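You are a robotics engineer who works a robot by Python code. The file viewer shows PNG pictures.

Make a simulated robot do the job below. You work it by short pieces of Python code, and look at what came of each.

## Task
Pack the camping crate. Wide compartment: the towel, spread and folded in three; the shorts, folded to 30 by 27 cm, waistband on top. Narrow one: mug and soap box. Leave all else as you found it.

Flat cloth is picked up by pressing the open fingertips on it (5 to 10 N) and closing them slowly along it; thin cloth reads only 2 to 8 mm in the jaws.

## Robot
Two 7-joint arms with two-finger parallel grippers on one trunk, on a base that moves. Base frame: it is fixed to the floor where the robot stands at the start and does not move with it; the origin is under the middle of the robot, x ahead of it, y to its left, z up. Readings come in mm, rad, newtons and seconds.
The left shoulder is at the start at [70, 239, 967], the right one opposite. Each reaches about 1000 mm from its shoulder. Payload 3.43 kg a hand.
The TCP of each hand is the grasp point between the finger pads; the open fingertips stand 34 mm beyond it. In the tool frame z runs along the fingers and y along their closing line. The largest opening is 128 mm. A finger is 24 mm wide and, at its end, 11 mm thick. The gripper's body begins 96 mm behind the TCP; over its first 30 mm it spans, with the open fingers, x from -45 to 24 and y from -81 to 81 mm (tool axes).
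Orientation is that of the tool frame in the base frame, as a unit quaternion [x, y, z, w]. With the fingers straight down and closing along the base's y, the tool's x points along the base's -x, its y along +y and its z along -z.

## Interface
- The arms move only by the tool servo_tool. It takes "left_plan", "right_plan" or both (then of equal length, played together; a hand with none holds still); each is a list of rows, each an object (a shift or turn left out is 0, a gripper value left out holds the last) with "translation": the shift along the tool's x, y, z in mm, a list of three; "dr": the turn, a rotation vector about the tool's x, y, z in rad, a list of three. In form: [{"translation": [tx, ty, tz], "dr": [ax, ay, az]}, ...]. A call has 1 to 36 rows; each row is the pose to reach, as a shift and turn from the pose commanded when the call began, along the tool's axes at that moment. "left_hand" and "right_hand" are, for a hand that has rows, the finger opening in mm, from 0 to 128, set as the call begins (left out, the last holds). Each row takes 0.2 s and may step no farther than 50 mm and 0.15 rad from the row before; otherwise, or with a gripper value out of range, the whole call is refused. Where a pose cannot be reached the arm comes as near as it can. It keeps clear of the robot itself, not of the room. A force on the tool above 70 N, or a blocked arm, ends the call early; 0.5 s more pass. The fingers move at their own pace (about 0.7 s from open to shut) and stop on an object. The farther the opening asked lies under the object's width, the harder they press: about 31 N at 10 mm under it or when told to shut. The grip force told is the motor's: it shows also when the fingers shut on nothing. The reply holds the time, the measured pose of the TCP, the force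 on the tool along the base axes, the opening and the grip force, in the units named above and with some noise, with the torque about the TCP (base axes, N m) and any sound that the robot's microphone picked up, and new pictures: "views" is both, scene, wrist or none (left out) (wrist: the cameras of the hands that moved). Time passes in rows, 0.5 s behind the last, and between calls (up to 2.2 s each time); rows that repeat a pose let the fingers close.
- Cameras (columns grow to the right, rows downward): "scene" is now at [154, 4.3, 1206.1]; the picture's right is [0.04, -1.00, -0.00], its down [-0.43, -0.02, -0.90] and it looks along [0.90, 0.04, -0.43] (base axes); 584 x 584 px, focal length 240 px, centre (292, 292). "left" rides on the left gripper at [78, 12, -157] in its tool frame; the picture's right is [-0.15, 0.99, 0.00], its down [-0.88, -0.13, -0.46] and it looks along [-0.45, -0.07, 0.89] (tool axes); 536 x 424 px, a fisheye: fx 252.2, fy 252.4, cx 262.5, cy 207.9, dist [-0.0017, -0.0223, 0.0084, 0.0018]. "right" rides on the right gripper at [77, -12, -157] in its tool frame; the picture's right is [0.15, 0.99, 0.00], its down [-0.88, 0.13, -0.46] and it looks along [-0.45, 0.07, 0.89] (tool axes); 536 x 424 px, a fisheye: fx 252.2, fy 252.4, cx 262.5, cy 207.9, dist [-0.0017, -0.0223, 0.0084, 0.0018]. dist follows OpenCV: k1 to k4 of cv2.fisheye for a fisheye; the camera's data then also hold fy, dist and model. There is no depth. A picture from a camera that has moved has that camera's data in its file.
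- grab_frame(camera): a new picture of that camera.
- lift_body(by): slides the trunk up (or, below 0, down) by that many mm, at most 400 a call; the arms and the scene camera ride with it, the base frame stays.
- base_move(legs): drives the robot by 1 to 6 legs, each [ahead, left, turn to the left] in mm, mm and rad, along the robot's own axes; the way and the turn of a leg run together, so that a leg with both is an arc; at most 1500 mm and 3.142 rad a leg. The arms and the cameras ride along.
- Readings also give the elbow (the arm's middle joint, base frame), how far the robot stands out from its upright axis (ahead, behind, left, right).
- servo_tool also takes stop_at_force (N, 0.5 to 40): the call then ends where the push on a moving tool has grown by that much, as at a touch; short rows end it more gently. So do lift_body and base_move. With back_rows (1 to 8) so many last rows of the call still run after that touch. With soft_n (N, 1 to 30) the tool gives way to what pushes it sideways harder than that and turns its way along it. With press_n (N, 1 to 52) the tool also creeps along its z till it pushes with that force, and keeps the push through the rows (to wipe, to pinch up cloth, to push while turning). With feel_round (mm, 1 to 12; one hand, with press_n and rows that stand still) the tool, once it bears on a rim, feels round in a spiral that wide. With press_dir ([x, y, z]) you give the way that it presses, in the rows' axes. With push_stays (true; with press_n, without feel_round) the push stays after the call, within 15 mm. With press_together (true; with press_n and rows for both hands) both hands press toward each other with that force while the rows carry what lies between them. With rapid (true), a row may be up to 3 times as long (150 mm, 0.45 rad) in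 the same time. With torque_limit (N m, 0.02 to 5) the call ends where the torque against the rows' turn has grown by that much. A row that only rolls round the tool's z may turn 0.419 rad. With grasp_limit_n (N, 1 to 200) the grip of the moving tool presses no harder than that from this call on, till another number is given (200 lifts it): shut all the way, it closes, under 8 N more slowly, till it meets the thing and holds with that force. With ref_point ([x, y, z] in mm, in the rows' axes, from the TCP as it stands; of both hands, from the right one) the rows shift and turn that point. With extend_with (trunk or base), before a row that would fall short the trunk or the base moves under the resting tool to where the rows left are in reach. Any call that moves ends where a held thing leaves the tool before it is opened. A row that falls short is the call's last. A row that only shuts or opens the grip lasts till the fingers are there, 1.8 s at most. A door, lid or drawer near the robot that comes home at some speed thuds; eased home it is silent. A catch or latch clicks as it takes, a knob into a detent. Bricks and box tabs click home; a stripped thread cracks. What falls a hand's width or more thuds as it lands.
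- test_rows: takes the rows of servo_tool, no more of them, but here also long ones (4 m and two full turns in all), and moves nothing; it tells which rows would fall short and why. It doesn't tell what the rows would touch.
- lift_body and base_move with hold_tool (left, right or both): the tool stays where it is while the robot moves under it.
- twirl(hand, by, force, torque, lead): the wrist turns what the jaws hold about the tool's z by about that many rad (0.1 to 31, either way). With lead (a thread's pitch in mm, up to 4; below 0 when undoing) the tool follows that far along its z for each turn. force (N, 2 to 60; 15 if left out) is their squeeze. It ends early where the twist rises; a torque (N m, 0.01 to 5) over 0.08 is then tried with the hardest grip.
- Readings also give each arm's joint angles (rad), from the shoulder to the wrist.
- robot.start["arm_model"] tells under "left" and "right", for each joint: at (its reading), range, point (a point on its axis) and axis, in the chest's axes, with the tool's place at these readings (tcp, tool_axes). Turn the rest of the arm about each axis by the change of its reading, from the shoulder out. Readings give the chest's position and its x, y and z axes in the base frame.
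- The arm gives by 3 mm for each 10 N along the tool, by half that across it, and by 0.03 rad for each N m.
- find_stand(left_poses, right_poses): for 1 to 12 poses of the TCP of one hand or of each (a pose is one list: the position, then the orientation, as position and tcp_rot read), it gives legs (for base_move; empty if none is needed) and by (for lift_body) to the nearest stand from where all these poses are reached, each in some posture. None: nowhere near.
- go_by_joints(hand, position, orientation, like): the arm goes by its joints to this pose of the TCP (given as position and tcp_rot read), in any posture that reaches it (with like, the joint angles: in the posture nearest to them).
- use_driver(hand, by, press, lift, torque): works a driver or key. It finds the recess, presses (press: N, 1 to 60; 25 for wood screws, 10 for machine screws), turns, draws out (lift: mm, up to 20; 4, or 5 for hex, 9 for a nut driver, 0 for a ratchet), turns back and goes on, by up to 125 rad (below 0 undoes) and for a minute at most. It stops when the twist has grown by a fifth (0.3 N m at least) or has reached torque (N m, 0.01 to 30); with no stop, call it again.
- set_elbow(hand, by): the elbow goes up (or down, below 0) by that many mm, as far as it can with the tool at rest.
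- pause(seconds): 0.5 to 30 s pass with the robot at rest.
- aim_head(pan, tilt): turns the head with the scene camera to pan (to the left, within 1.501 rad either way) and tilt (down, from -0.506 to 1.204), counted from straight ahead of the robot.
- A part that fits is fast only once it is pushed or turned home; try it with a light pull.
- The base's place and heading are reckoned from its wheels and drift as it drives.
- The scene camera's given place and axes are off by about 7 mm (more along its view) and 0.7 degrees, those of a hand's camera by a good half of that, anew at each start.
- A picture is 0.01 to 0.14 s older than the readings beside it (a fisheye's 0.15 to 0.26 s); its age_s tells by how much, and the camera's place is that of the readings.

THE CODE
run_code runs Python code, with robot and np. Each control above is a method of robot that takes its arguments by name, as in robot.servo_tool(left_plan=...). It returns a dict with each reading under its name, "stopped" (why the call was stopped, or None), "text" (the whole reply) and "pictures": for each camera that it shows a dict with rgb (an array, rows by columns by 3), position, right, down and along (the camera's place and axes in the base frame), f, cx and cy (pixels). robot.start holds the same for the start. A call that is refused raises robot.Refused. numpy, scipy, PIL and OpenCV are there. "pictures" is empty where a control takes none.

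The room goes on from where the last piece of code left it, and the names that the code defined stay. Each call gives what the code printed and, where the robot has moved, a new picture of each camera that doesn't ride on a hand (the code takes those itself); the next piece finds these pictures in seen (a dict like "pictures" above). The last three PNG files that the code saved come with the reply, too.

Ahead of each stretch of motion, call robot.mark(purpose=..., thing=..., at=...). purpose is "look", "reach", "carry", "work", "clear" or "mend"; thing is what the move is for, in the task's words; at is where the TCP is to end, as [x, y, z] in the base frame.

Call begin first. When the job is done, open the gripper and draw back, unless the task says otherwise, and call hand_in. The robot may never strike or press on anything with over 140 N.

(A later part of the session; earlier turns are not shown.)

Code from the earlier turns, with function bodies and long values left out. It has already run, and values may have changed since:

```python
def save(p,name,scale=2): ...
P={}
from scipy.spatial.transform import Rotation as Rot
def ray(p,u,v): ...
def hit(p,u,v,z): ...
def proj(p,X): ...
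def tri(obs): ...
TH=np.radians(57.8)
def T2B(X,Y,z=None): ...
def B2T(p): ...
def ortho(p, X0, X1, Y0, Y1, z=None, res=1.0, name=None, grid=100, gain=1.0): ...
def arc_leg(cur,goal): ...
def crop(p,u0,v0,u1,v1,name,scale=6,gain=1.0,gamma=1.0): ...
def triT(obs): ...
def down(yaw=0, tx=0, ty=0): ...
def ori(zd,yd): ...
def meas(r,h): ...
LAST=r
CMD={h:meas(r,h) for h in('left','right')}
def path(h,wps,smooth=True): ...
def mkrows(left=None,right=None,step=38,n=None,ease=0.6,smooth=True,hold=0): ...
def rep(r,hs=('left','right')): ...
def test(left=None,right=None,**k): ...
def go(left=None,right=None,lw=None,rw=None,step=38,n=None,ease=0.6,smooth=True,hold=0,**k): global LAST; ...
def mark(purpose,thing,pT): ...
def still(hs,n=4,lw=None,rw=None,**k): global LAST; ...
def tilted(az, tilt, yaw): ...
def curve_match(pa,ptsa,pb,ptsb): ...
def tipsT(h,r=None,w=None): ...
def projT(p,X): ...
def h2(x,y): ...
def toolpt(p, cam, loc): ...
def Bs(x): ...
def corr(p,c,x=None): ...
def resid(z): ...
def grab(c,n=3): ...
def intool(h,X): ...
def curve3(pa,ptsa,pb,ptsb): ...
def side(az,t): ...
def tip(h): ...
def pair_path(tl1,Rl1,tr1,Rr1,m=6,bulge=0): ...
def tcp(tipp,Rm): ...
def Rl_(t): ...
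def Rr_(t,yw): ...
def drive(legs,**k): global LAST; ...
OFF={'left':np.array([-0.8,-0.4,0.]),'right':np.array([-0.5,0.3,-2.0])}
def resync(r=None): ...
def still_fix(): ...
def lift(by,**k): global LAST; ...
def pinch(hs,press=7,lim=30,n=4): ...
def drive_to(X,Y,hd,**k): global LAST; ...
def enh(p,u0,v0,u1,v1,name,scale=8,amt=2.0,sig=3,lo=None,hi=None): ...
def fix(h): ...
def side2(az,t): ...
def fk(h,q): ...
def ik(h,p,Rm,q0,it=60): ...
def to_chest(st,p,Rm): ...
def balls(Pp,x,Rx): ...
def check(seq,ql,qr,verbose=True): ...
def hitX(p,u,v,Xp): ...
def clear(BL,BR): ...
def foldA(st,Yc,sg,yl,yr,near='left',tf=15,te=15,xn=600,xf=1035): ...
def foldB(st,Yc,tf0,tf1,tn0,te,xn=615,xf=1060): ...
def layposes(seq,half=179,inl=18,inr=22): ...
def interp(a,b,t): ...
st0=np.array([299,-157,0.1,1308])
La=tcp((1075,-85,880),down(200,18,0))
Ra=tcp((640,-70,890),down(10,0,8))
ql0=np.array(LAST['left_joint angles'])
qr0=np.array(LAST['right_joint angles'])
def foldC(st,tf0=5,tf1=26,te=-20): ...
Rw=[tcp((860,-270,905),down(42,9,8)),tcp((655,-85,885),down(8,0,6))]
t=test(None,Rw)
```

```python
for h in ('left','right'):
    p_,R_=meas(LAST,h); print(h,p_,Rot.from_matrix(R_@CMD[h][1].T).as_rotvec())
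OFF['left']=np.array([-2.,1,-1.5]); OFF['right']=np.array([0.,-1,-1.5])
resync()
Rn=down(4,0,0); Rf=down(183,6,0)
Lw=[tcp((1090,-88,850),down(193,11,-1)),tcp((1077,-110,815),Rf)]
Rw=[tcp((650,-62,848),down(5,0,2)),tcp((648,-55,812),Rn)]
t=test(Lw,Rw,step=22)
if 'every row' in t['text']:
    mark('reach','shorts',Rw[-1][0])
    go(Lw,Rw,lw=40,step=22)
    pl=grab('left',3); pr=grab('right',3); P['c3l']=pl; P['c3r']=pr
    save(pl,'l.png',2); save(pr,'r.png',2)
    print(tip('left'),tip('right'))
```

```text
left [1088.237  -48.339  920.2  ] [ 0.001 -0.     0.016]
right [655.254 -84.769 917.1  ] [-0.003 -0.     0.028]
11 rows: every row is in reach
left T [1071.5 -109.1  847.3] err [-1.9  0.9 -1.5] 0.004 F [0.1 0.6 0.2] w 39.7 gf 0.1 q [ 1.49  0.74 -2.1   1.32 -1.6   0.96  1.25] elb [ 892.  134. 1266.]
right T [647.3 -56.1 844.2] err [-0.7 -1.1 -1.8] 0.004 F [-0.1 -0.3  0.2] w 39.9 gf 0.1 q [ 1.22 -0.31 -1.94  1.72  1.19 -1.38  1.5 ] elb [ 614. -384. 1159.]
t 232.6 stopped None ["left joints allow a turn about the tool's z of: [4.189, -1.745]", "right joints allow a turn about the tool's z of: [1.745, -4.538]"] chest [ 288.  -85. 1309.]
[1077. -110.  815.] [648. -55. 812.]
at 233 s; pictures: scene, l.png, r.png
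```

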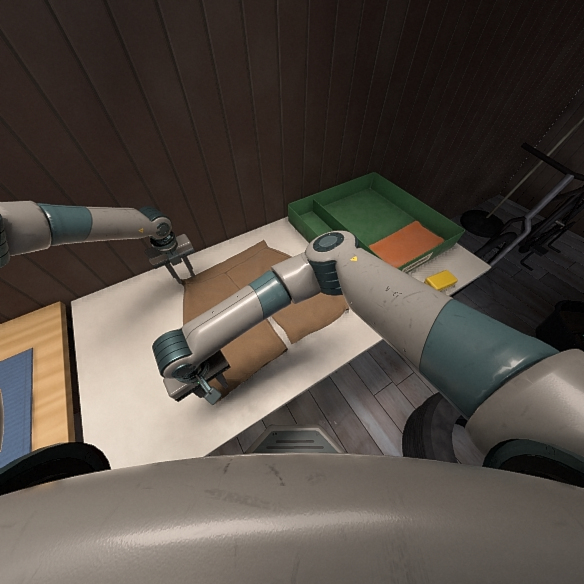

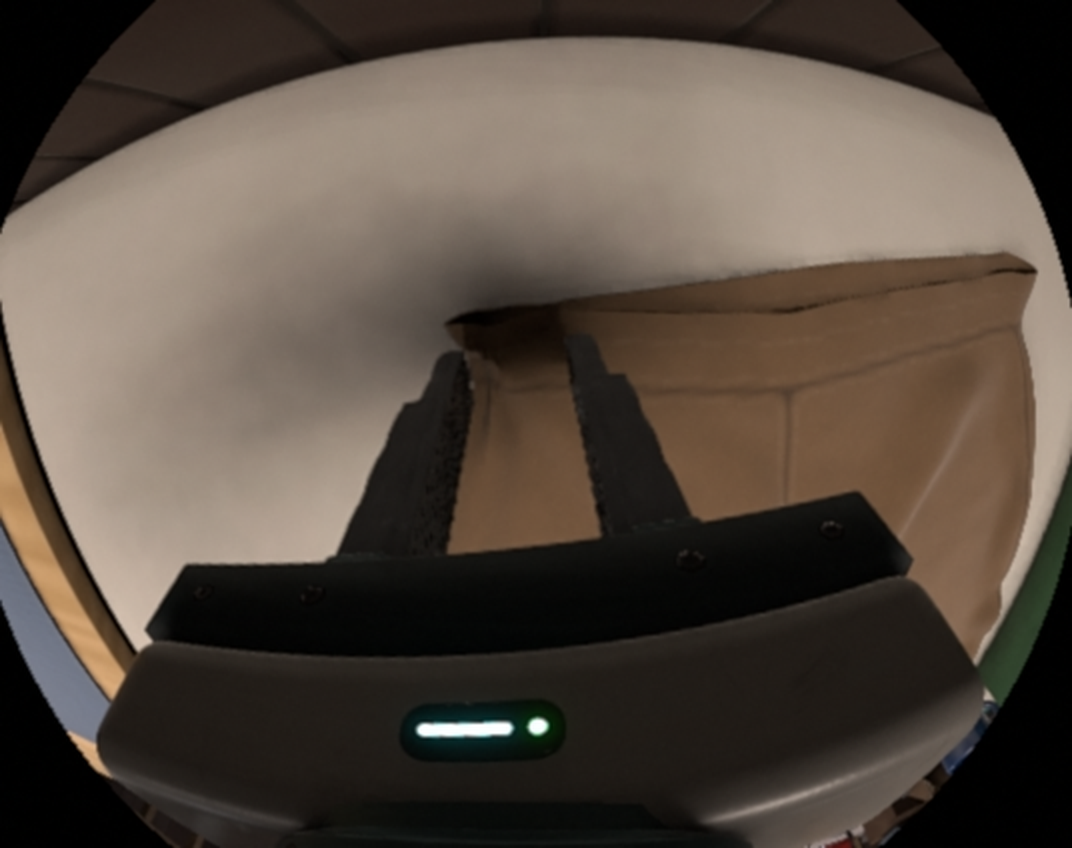

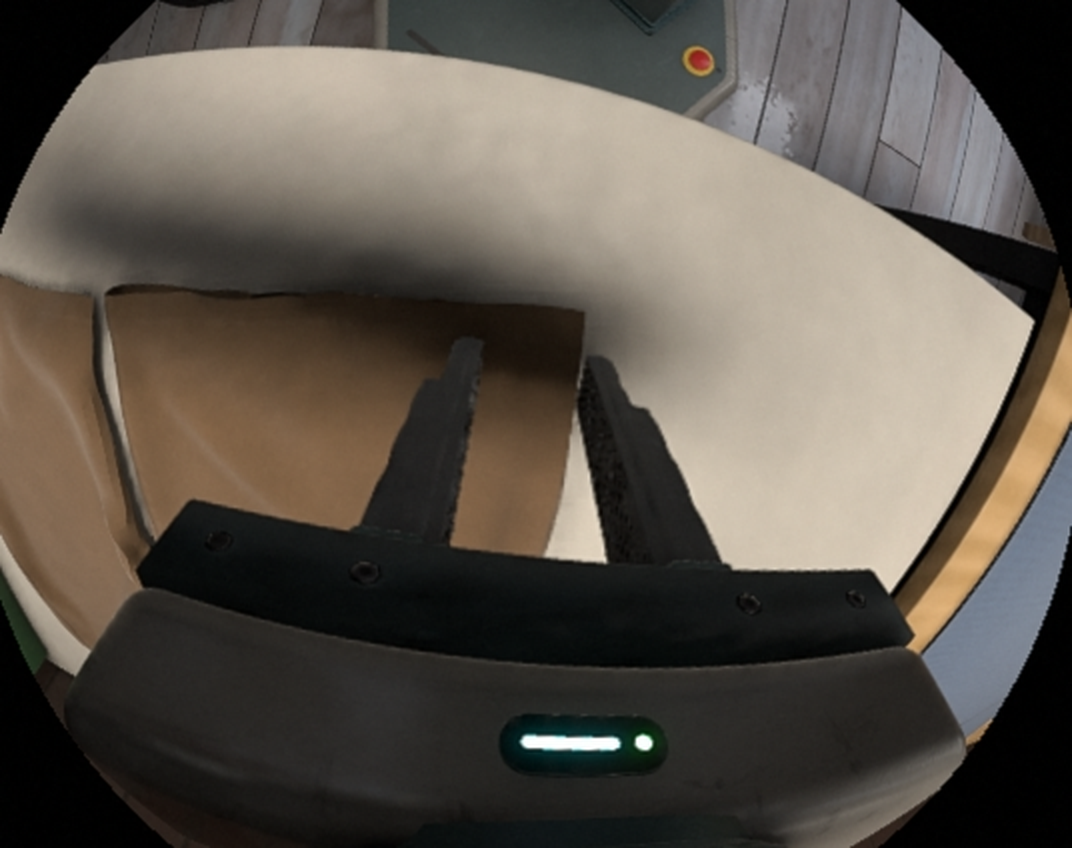

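```python
Lw=[tcp((1079,-110,792),Rf)]; Rw=[tcp((646,-55,791),Rn)]
mark('reach','shorts',Rw[-1][0])
go(Lw,Rw,n=3)
r=pinch(['left','right'])
pl=grab('left',3); pr=grab('right',3); P['c4l']=pl; P['c4r']=pr
save(pl,'l.png',2); save(pr,'r.png',2)
print(tip('left'),tip('right'))
```

```text
left T [1073.  -109.3  824.7] err [-2.4  0.7 -1.1] 0.003 F [0.3 0.5 0.4] w 39.7 gf 0.0 q [ 1.45  0.72 -2.09  1.28 -1.6   0.93  1.23] elb [ 891.  126. 1251.]
right T [646.  -55.6 823.8] err [-0.  -0.6 -1.2] 0.004 F [0.5 0.3 0.3] w 39.9 gf 0.1 q [ 1.18 -0.31 -1.97  1.69  1.16 -1.36  1.49] elb [ 609. -381. 1146.]
t 234.1 stopped None ["left joints allow a turn about the tool's z of: [4.189, -1.745]", "right joints allow a turn about the tool's z of: [1.92, -4.538]"] chest [ 288.  -84. 1309.]
left T [1074.  -110.1  818.5] err [-1.5 -0.1 -7.3] 0.004 F [-0.1  1.3  2.4] w 39.7 gf 0.0 q [ 1.44  0.71 -2.09  1.26 -1.6   0.92  1.23] elb [ 890.  123. 1246.]
right T [645.8 -55.6 817.5] err [-0.2 -0.6 -7.5] 0.004 F [ 0.2 -0.2  0.9] w 39.9 gf 0.0 q [ 1.17 -0.31 -1.98  1.68  1.15 -1.35  1.49] elb [ 607. -381. 1142.]
t 235.1 stopped None ["left joints allow a turn about the tool's z of: [4.189, -1.745]", "right joints allow a turn about the tool's z of: [1.92, -4.538]"] chest [ 288.  -84. 1309.]
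left T [1074.  -110.9  818.5] err [-1.5 -0.9  0. ] 0.004 F [0.  0.4 6.8] w 7.3 gf 17.1 q [ 1.43  0.71 -2.08  1.25 -1.6   0.92  1.22] elb [ 890.  123. 1245.]
right T [645.6 -55.9 816.9] err [-0.4 -0.9 -0.6] 0.005 F [ 0.7 -0.9  7.3] w 4.0 gf 9.8 q [ 1.17 -0.31 -1.98  1.67  1.15 -1.35  1.48] elb [ 607. -380. 1141.]
t 240.9 stopped None ["left joints allow a turn about the tool's z of: [4.189, -1.745]", "right joints allow a turn about the tool's z of: [1.92, -4.538]"] chest [ 286.  -84. 1309.]
[1079.    -110.     784.146] [646.   -55.   782.21]
at 241 s; pictures: scene, l.png, r.png
```

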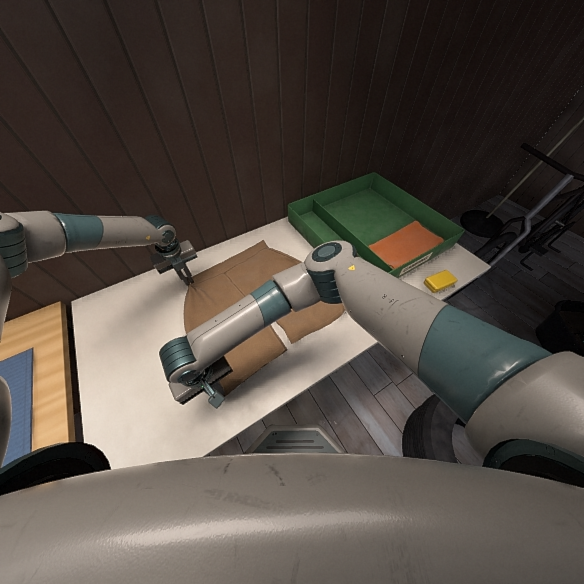

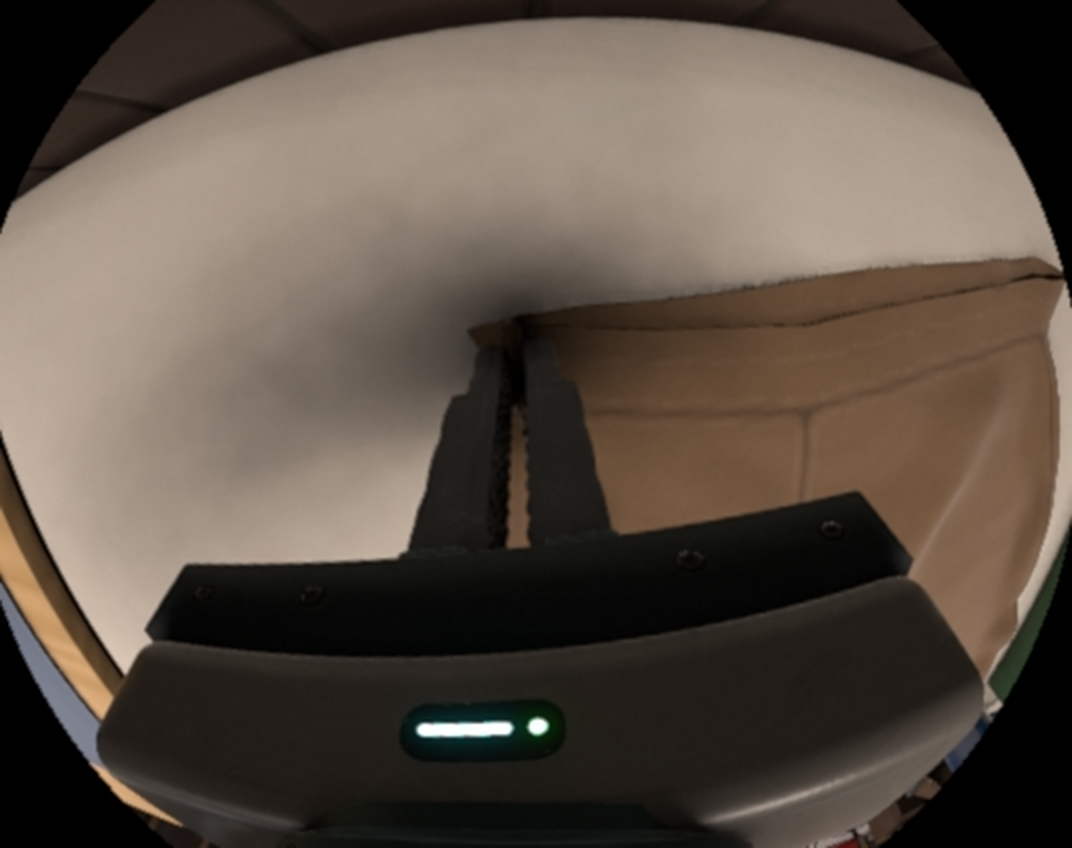

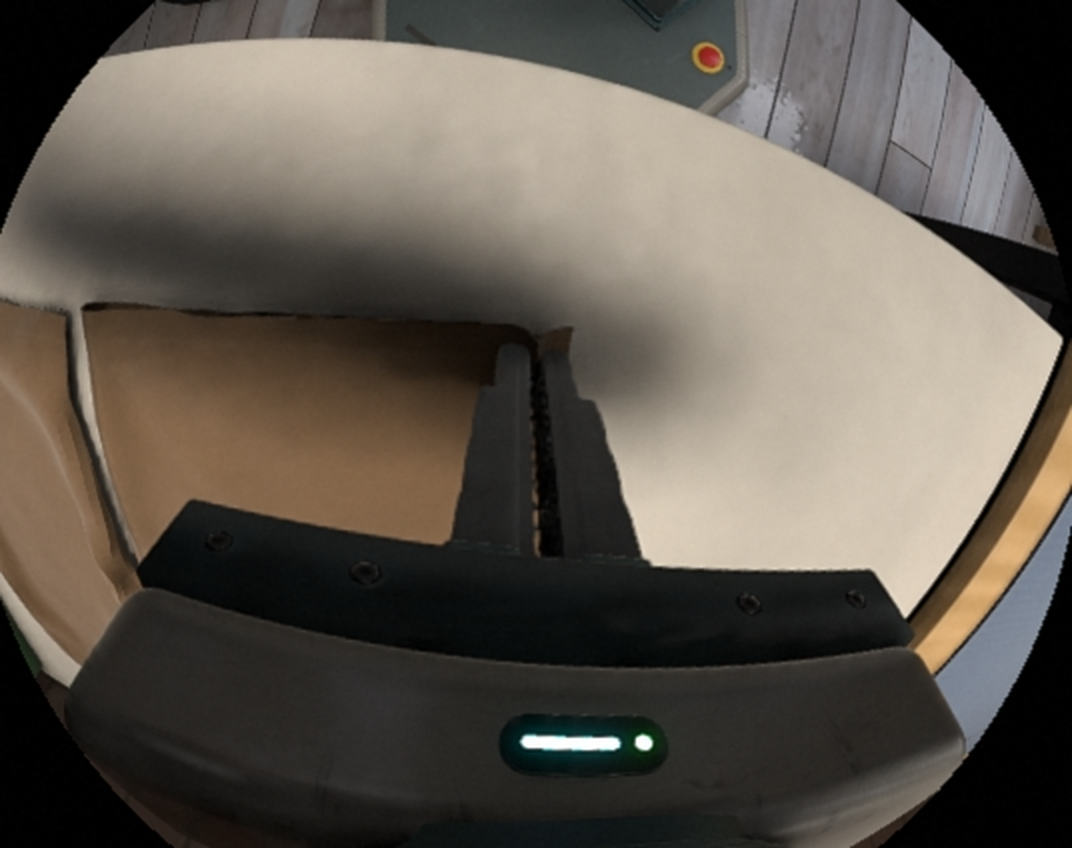

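```python
n0=tip('right')[:2].copy(); f0=tip('left')[:2].copy()
n1=np.array([676,-515.]); f1=np.array([1096,-415.])
def arc1(a,te=18,tef=14,tf1=27):
    u=a/np.pi; w=(1-np.cos(a))/2; hh=np.sin(a)
    lean=np.interp(u,[0,0.3,1],[0,-0.15,1])
    n=tcp(np.r_[n0+(n1-n0)*w,783+195*hh+22*u],down(4,0,te*lean)); f_=tcp(np.r_[f0+(f1-f0)*w,784+135*hh+22*u],down(183,6+(tf1-6)*u,tef*lean))
    return f_,n
b=LAST['robot x, y, heading']; stn=np.r_[B2T([b[0],b[1],0])[:2],np.degrees(b[2]-TH),1309]
seq=[(stn,)+arc1(a) for a in np.linspace(0,np.pi,9)]
check(seq,np.array(LAST['left_joint angles']),np.array(LAST['right_joint angles']))
A=[arc1(a) for a in np.linspace(0,np.pi,13)[1:]]
t=test([a[0] for a in A],[a[1] for a in A],step=30)
print([round(np.linalg.norm((a[0][0]+34*a[0][1][:,2])-(a[1][0]+34*a[1][1][:,2]))) for a in A])
```

```text
[  0.   0. 158. 126.] [667. 565.] [ 1.4  0.7 -2.1  1.2 -1.6  0.9  1.2] [ 1.  -0.2 -1.8  1.7  1.  -1.6  1.3]
[  0.   0. 122.  83.] [641. 529.] [ 1.5  0.7 -2.1  1.3 -1.6  1.   1.3] [ 1.  -0.2 -1.7  1.8  1.1 -1.7  1.4]
[  0.   0. 122. 101.] [629. 493.] [ 1.6  0.7 -2.1  1.4 -1.7  1.   1.4] [ 1.2 -0.1 -1.6  1.9  1.2 -1.8  1.4]
[  0.   0. 170. 148.] [637. 460.] [ 1.6  0.6 -2.1  1.4 -1.7  1.1  1.4] [ 1.3  0.  -1.5  2.   1.3 -1.8  1.4]
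[  0.   0. 223. 205.] [664. 447.] [ 1.6  0.4 -2.1  1.2 -1.7  1.1  1.5] [ 1.3  0.3 -1.4  2.1  1.4 -1.7  1.2]
[  0.   0. 221. 263.] [702. 462.] [ 1.6  0.3 -2.1  1.  -1.7  1.2  1.4] [ 1.3  0.5 -1.4  2.   1.4 -1.6  0.9]
[  0.   0. 204. 316.] [742. 500.] [ 1.5  0.1 -2.1  0.7 -1.7  1.2  1.3] [ 1.2  0.6 -1.4  1.9  1.4 -1.5  0.6]
[ 16.   0. 164. 277.] [768. 547.] [ 1.3 -0.2 -2.1  0.1 -1.6  1.2  1.1] [ 1.1  0.7 -1.4  1.7  1.4 -1.4  0.4]
[ 52.   0. 186. 272.] [768. 592.] [ 1.3 -0.2 -2.2  0.2 -1.5  1.2  1.2] [ 1.   0.7 -1.4  1.6  1.4 -1.3  0.2]
28 rows: left hand would fall short: row 24, 25, 26, 27, 28 (row 24: the arm is stretched; short by 15.0 mm and 0.017 rad; the last pose is in reach with the trunk moved by -150.0 mm; with extend_with the robot looks for a place from which the rows are in reach)
[436, 435, 434, 433, 432, 431, 431, 431, 431, 431, 432, 432]
at 241 s; pictures: scene
```

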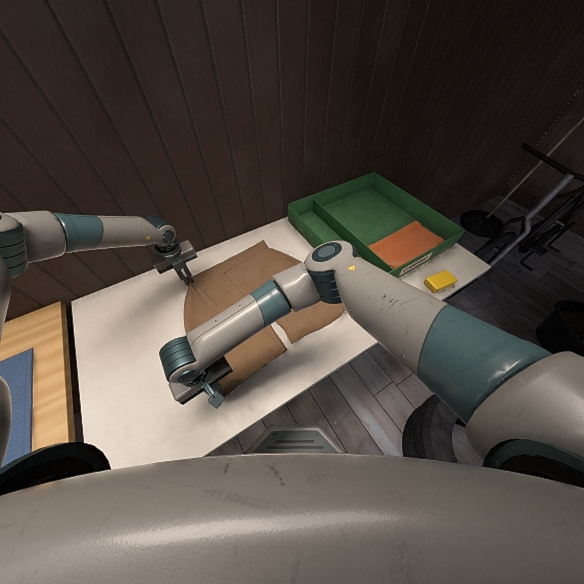

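```python
kw=dict(te=18,tef=1,tf1=33)
A=[arc1(a,**kw) for a in np.linspace(0,np.pi,13)[1:]]
seq=[(stn,)+arc1(a,**kw) for a in np.linspace(0,np.pi,9)]
check(seq,np.array(LAST['left_joint angles']),np.array(LAST['right_joint angles']))
t=test([a[0] for a in A],[a[1] for a in A],step=30)
if 'every row' in t['text']:
    mark('work','shorts',A[-1][1][0])
    go([a[0] for a in A[:7]],[a[1] for a in A[:7]],step=26)
    p=grab('scene',4); P['c5']=p
    pl=grab('left',3); pr=grab('right',3); P['c5l']=pl; P['c5r']=pr
    crop(p,140,160,440,440,'s.png',4); save(pl,'l.png',2); save(pr,'r.png',2)
```

```text
[  0.   0. 158. 126.] [667. 565.] [ 1.4  0.7 -2.1  1.2 -1.6  0.9  1.2] [ 1.  -0.2 -1.8  1.7  1.  -1.6  1.3]
[  0.   0. 121.  83.] [639. 529.] [ 1.5  0.7 -2.1  1.4 -1.7  1.   1.3] [ 1.  -0.2 -1.7  1.8  1.1 -1.7  1.4]
[  0.   0. 121. 101.] [626. 493.] [ 1.6  0.7 -2.1  1.4 -1.7  1.   1.4] [ 1.2 -0.1 -1.6  1.9  1.2 -1.8  1.4]
[  0.   0. 170. 148.] [630. 460.] [ 1.6  0.6 -2.1  1.4 -1.7  1.1  1.5] [ 1.3  0.  -1.5  2.   1.3 -1.8  1.4]
[  0.   0. 223. 205.] [648. 447.] [ 1.6  0.5 -2.1  1.3 -1.7  1.1  1.6] [ 1.3  0.3 -1.4  2.1  1.4 -1.7  1.2]
[  0.   0. 220. 263.] [676. 462.] [ 1.6  0.3 -2.1  1.2 -1.8  1.1  1.6] [ 1.3  0.5 -1.4  2.   1.4 -1.6  0.9]
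[  0.   0. 212. 316.] [707. 500.] [ 1.5  0.2 -2.1  1.  -1.8  1.1  1.6] [ 1.2  0.6 -1.4  1.9  1.4 -1.5  0.6]
[  0.   0. 206. 318.] [734. 547.] [ 1.4  0.1 -2.1  0.8 -1.8  1.   1.6] [ 1.1  0.7 -1.4  1.7  1.4 -1.4  0.4]
[  0.   0. 200. 296.] [753. 592.] [ 1.3 -0.  -2.1  0.6 -1.9  0.9  1.6] [ 1.   0.7 -1.4  1.6  1.4 -1.3  0.2]
28 rows: every row is in reach
left T [1075.5 -302.4  955.9] err [-1.6 -0.3 -2.9] 0.004 F [-0.4  1.  -0.6] w 4.6 gf 31.3 q [ 1.61  0.41 -2.05  1.27 -1.81  1.1   1.6 ] elb [ 888.   -6. 1314.]
right T [ 664.7 -349.5 1016. ] err [-0.2 -1.6 -2. ] 0.002 F [ 1.3  0.4 -0.6] w 4.0 gf 8.6 q [ 1.47  0.41 -1.63  2.08  1.48 -1.44  1.05] elb [ 483. -658. 1271.]
t 245.3 stopped None ["left joints allow a turn about the tool's z of: [4.538, -1.396]", "right joints allow a turn about the tool's z of: [1.92, -4.014]"] chest [ 287.  -87. 1312.]
at 245 s; pictures: scene, s.png, l.png, r.png
```

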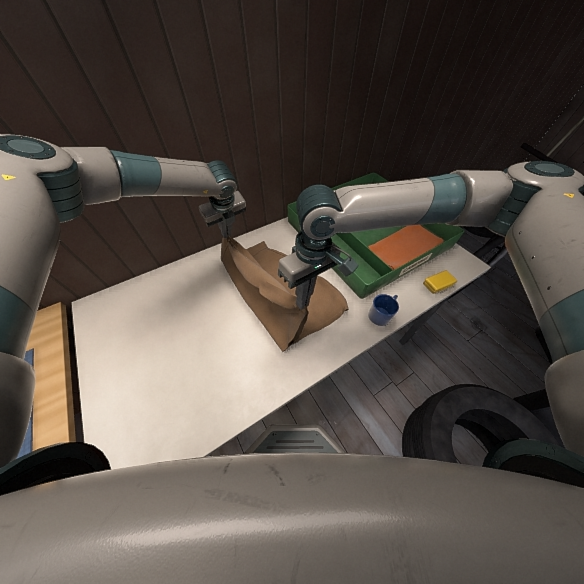

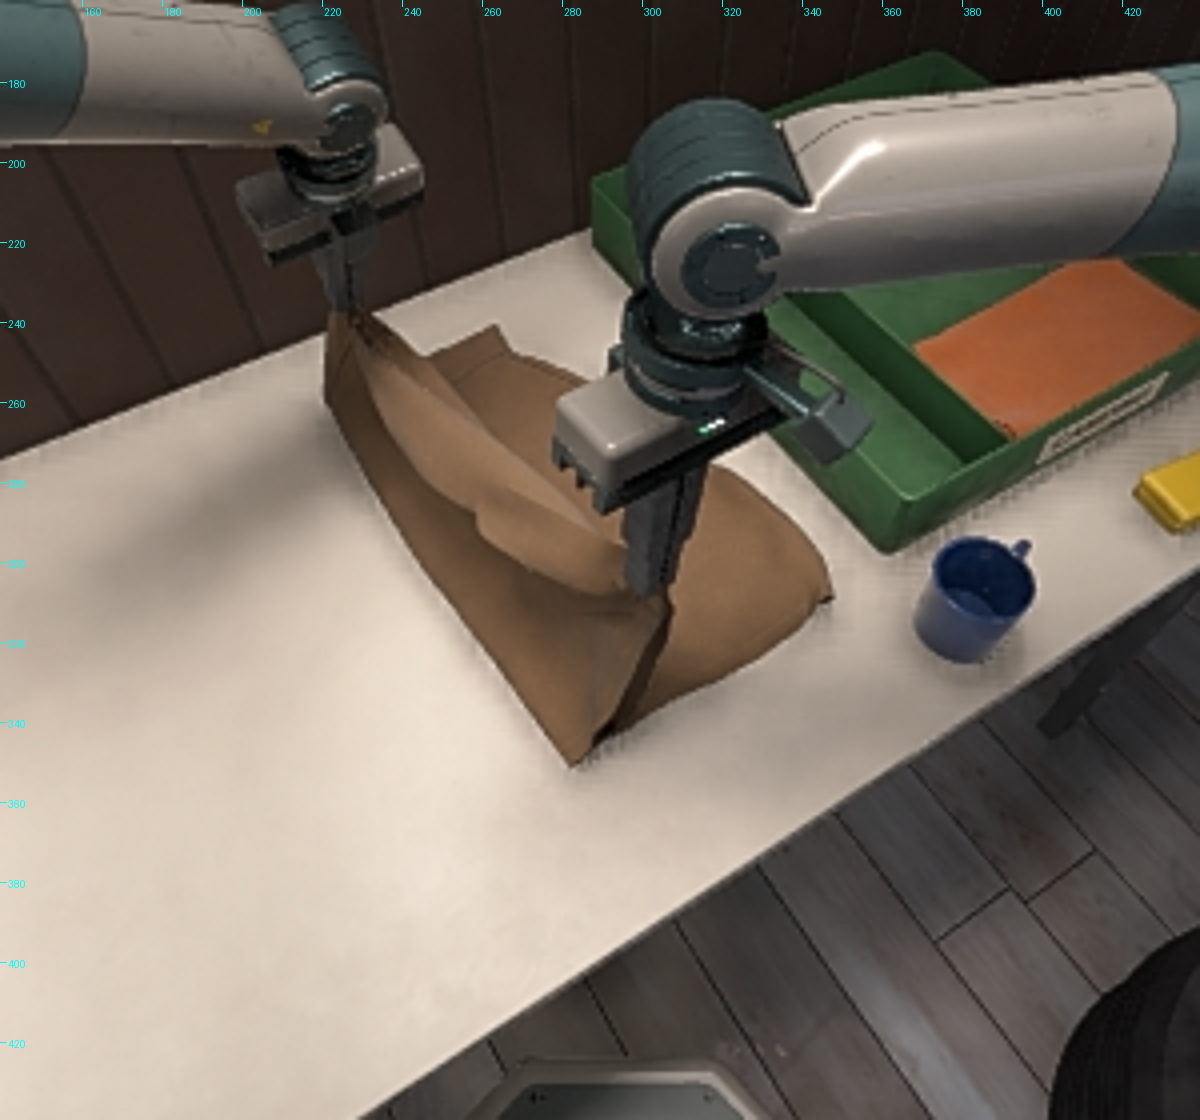

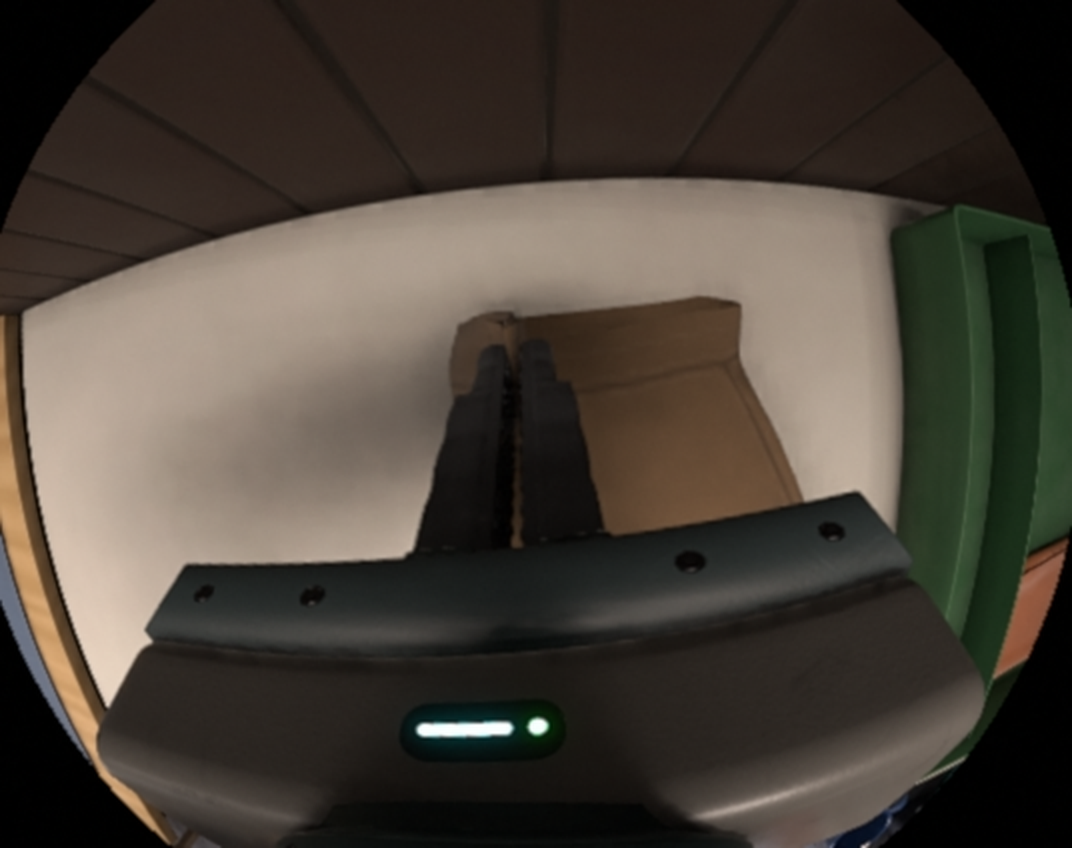

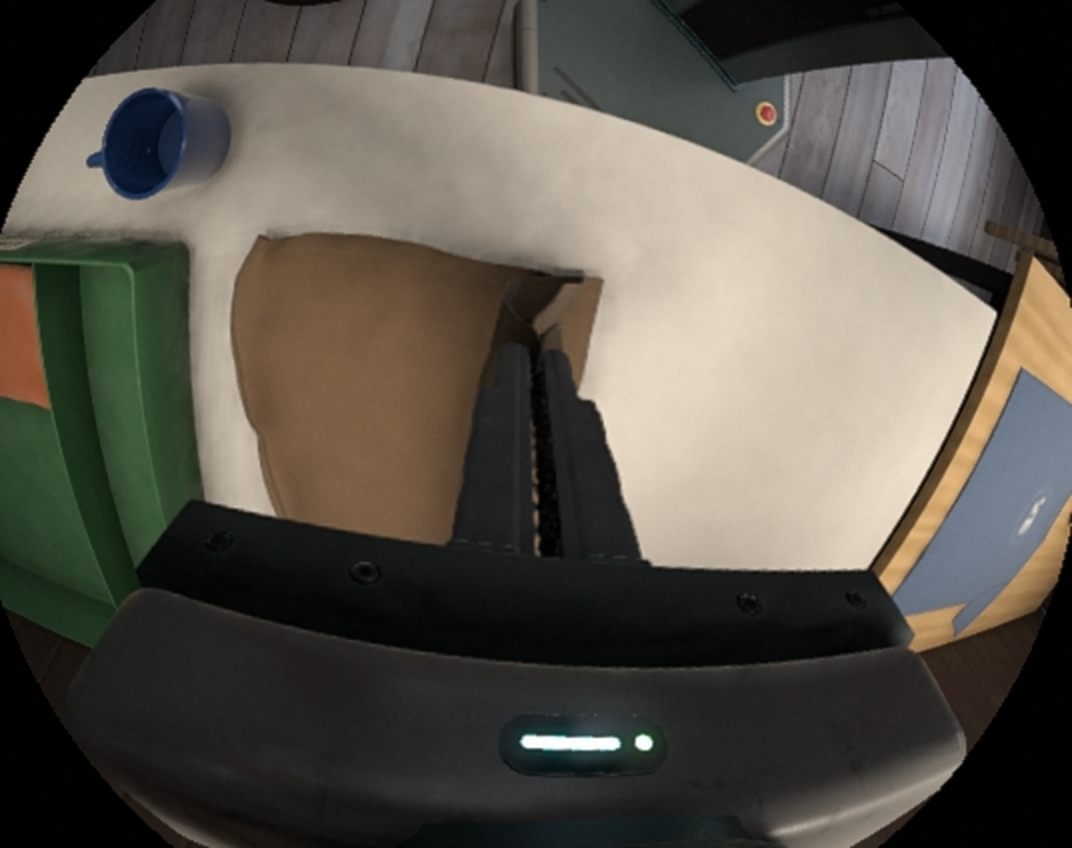

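```python
ortho(P['c5r'],520,960,-720,-220,z=787,res=0.5,name='r.png',grid=20)
ortho(P['c5l'],900,1220,-660,-200,z=790,res=0.5,name='l.png',grid=20)
ortho(P['c5'],500,1250,-700,100,z=787,name='o.png')
print(tip('left'),tip('right'))
```

```text
[1089.7   -301.97   927.233] [ 664.882 -344.528  984.189]
at 245 s; pictures: r.png, l.png, o.png
```

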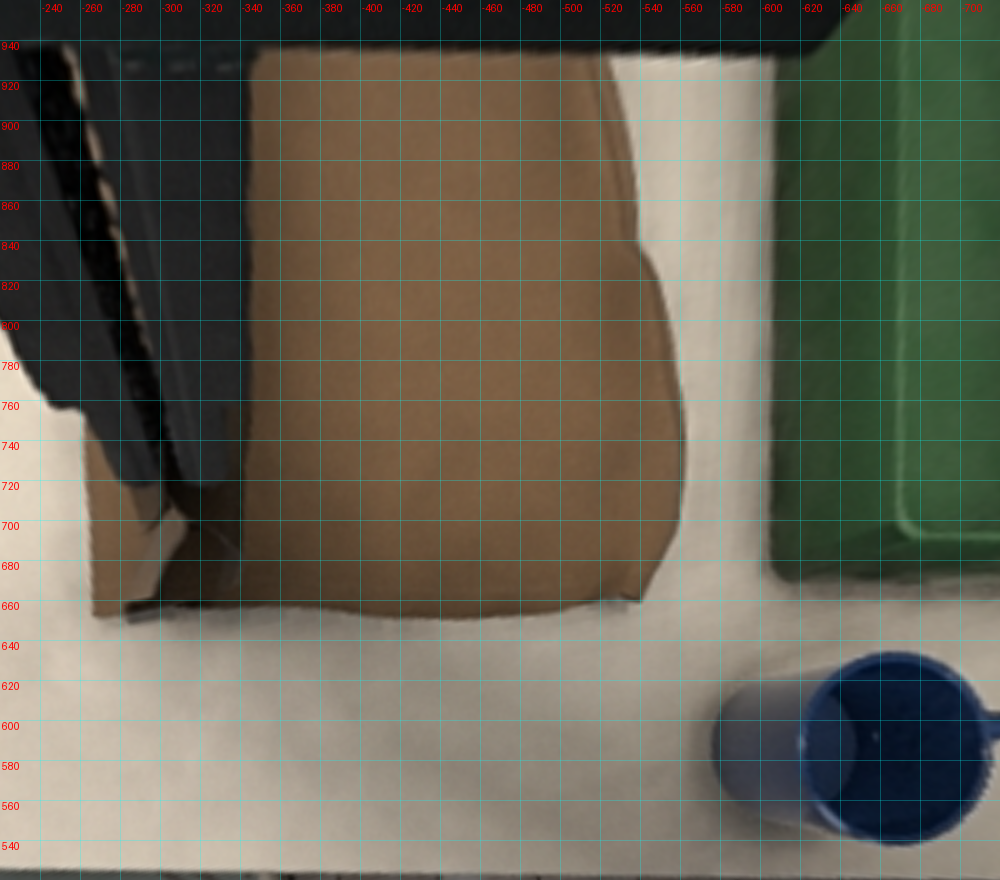

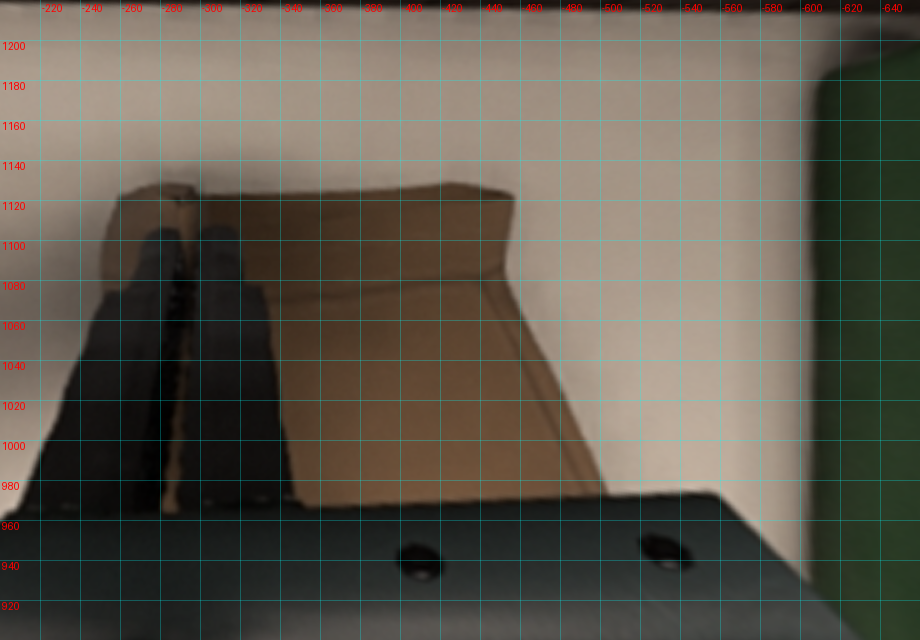

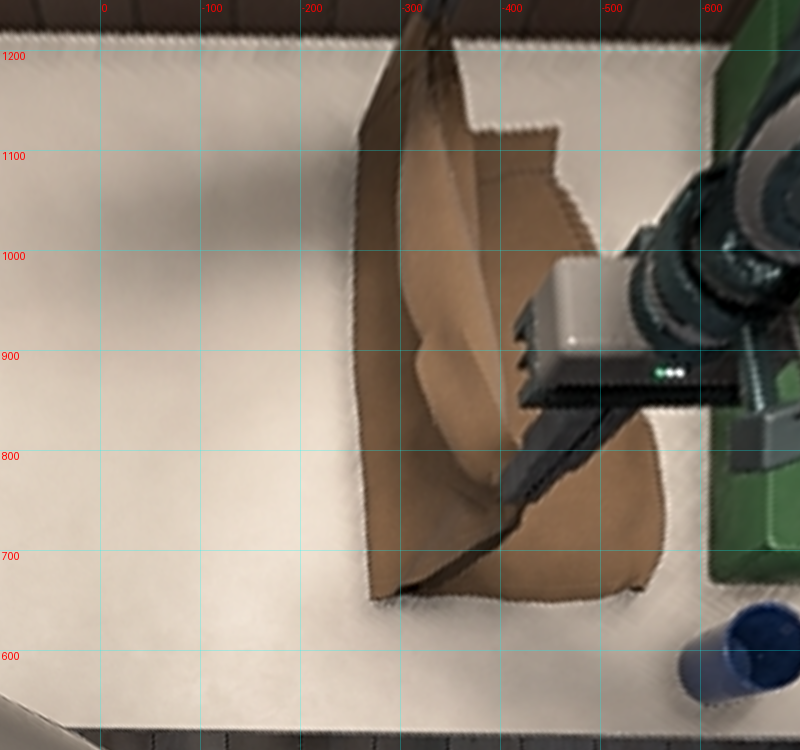

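```python
n1=np.array([678,-518.]); f1=np.array([1098,-418.])
A=[arc1(a,**kw) for a in np.linspace(0,np.pi,13)[1:]]
t=test([a[0] for a in A[7:]],[a[1] for a in A[7:]],step=26)
if 'every row' in t['text']:
    mark('work','shorts',A[-1][1][0])
    go([a[0] for a in A[7:]],[a[1] for a in A[7:]],step=26)
    p=grab('scene',4); P['c6']=p
    pl=grab('left',3); pr=grab('right',3); P['c6l']=pl; P['c6r']=pr
    crop(p,170,180,410,400,'s.png',5); save(pl,'l.png',2); save(pr,'r.png',2)
```

```text
13 rows: every row is in reach
left T [1078.  -418.9  831.6] err [-1.5 -0.3 -2.9] 0.005 F [0.4 0.5 0.8] w 4.6 gf 30.4 q [ 1.34  0.01 -2.13  0.65 -1.95  0.94  1.63] elb [ 805. -156. 1192.]
right T [ 678.5 -529.8  835.9] err [ 0.5 -1.3 -1.4] 0.005 F [ 0.3 -0.3  1. ] w 4.0 gf 8.5 q [ 1.19  0.66 -1.65  1.58  1.57 -1.16  0.25] elb [ 373. -701. 1174.]
t 249.5 stopped None ["left joints allow a turn about the tool's z of: [4.538, -1.396]", "right joints allow a turn about the tool's z of: [2.793, -3.142]"] chest [ 286.  -89. 1309.]
at 250 s; pictures: scene, s.png, l.png, r.png
```

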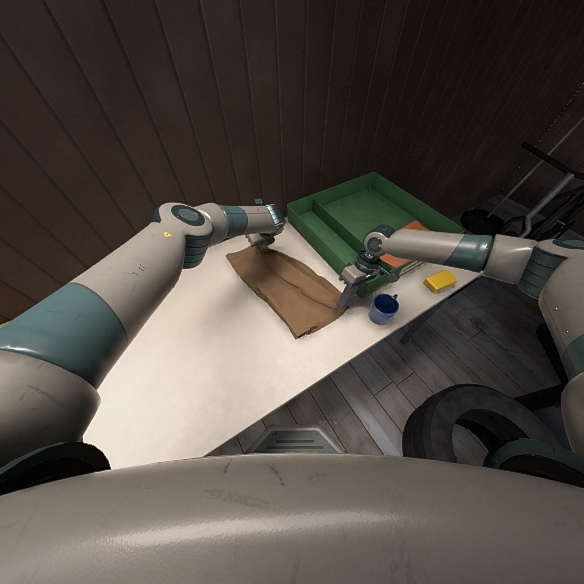

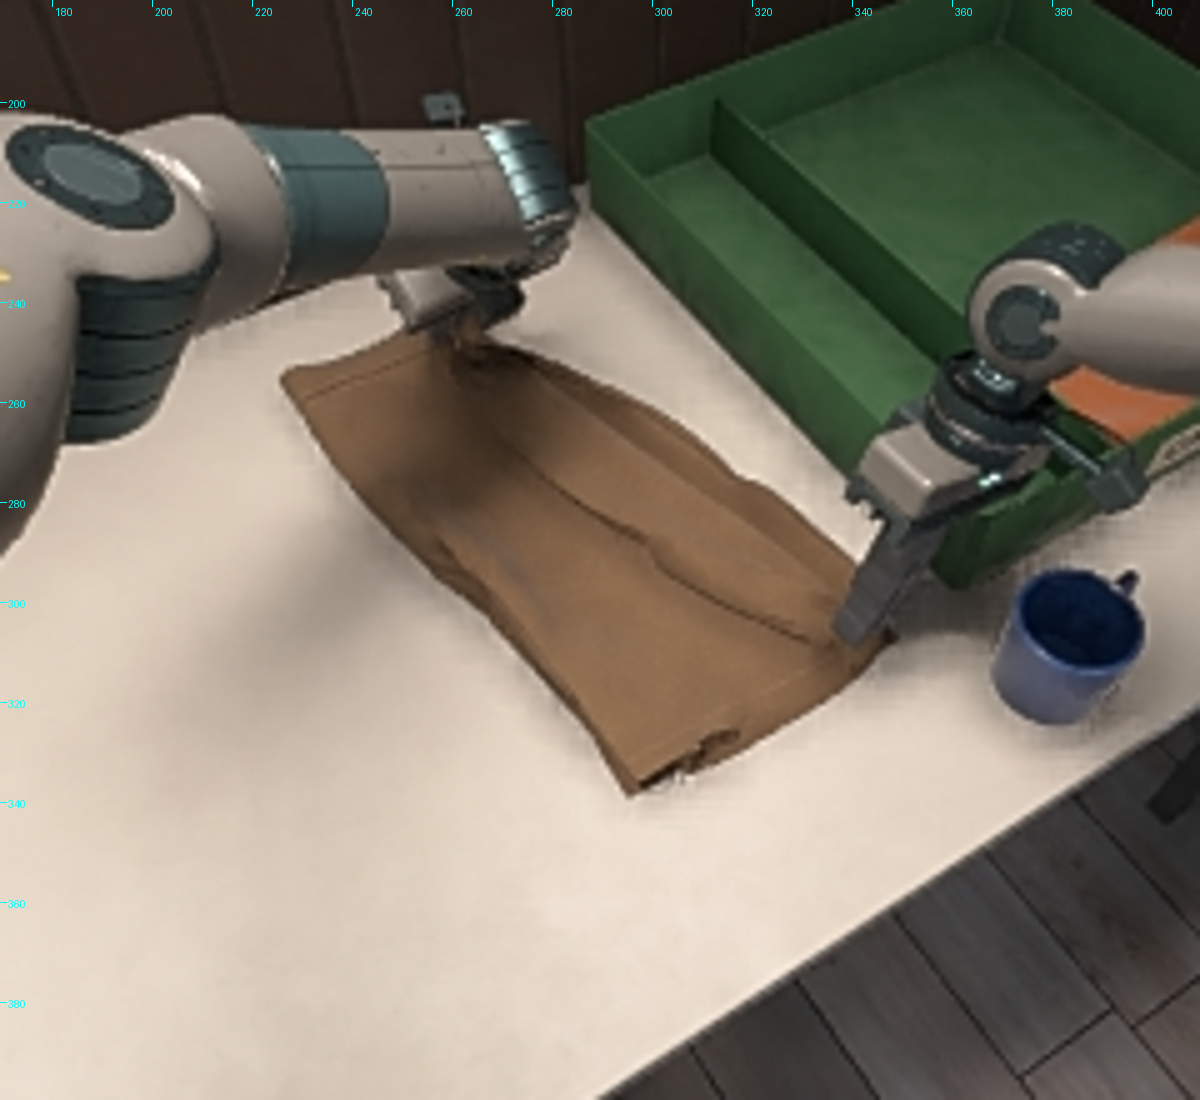

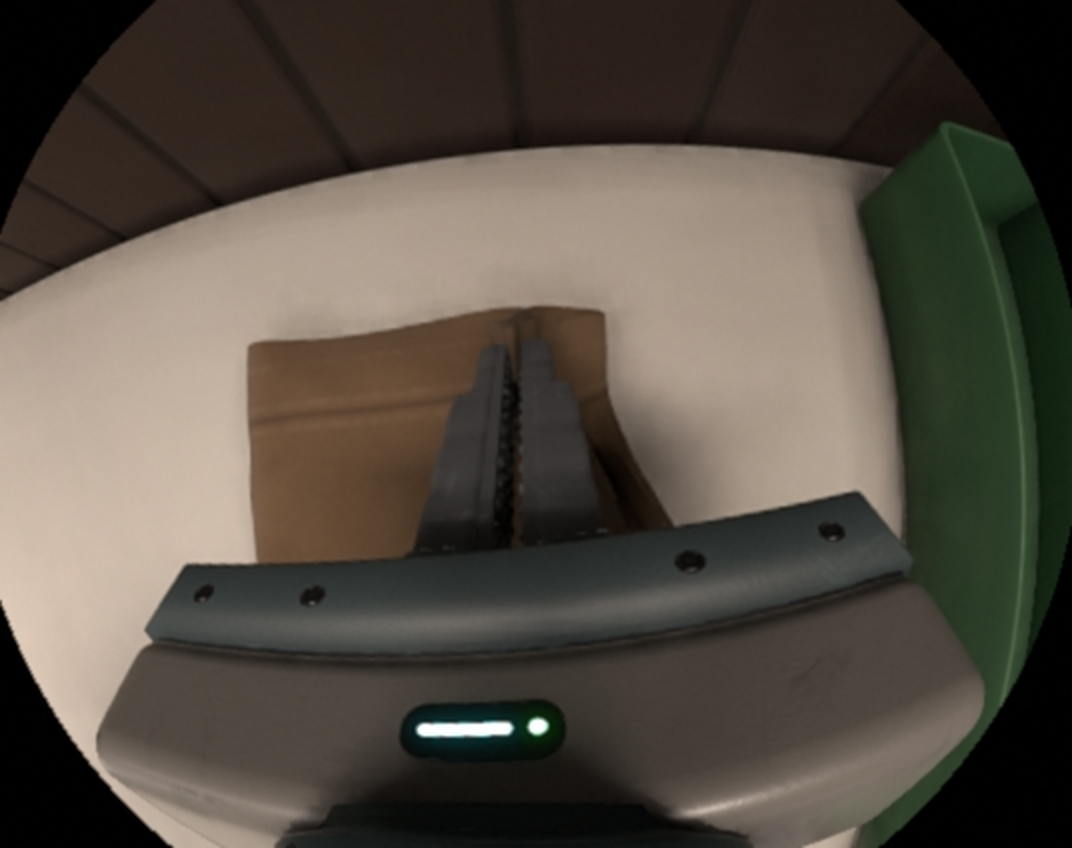

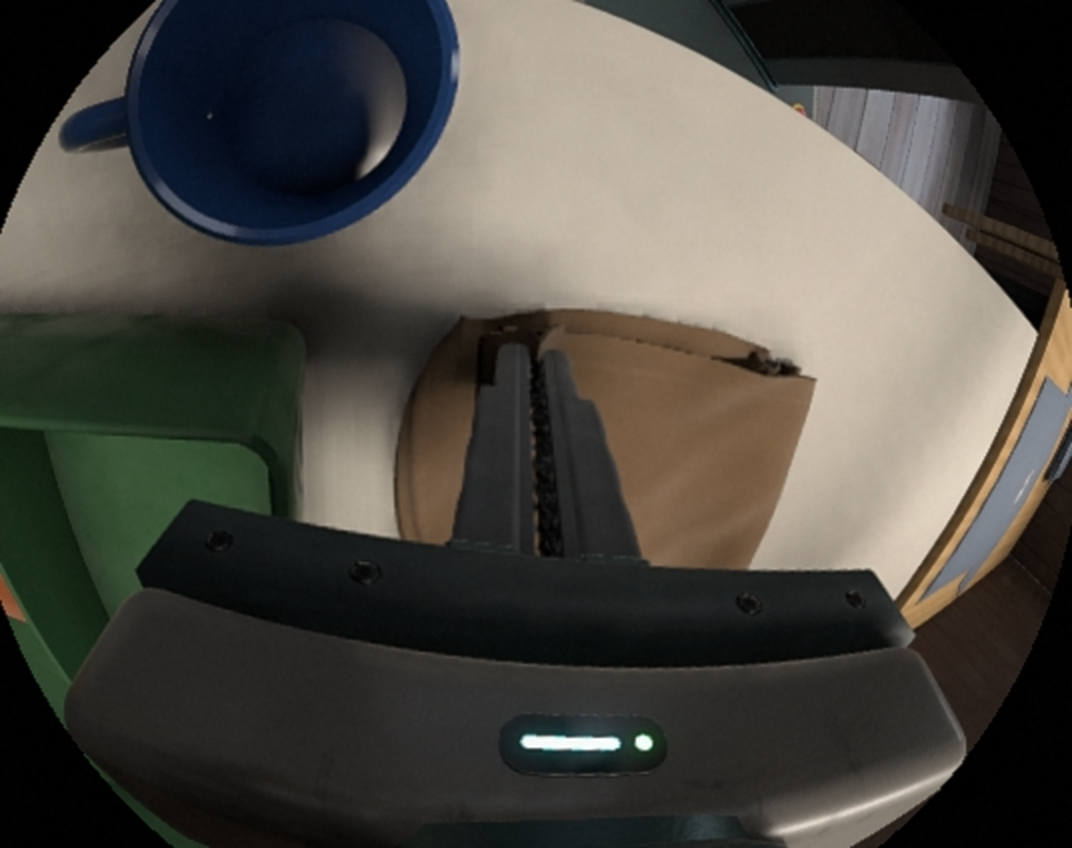

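```python
ortho(P['c6'],560,1200,-660,-180,z=792,res=0.6,name='o.png',grid=50)
ortho(P['c6r'],600,860,-640,-260,z=792,res=0.4,name='r.png',grid=20)
ortho(P['c6l'],960,1200,-560,-220,z=795,res=0.4,name='l.png',grid=20)
```

```text
at 250 s; pictures: o.png, r.png, l.png
```

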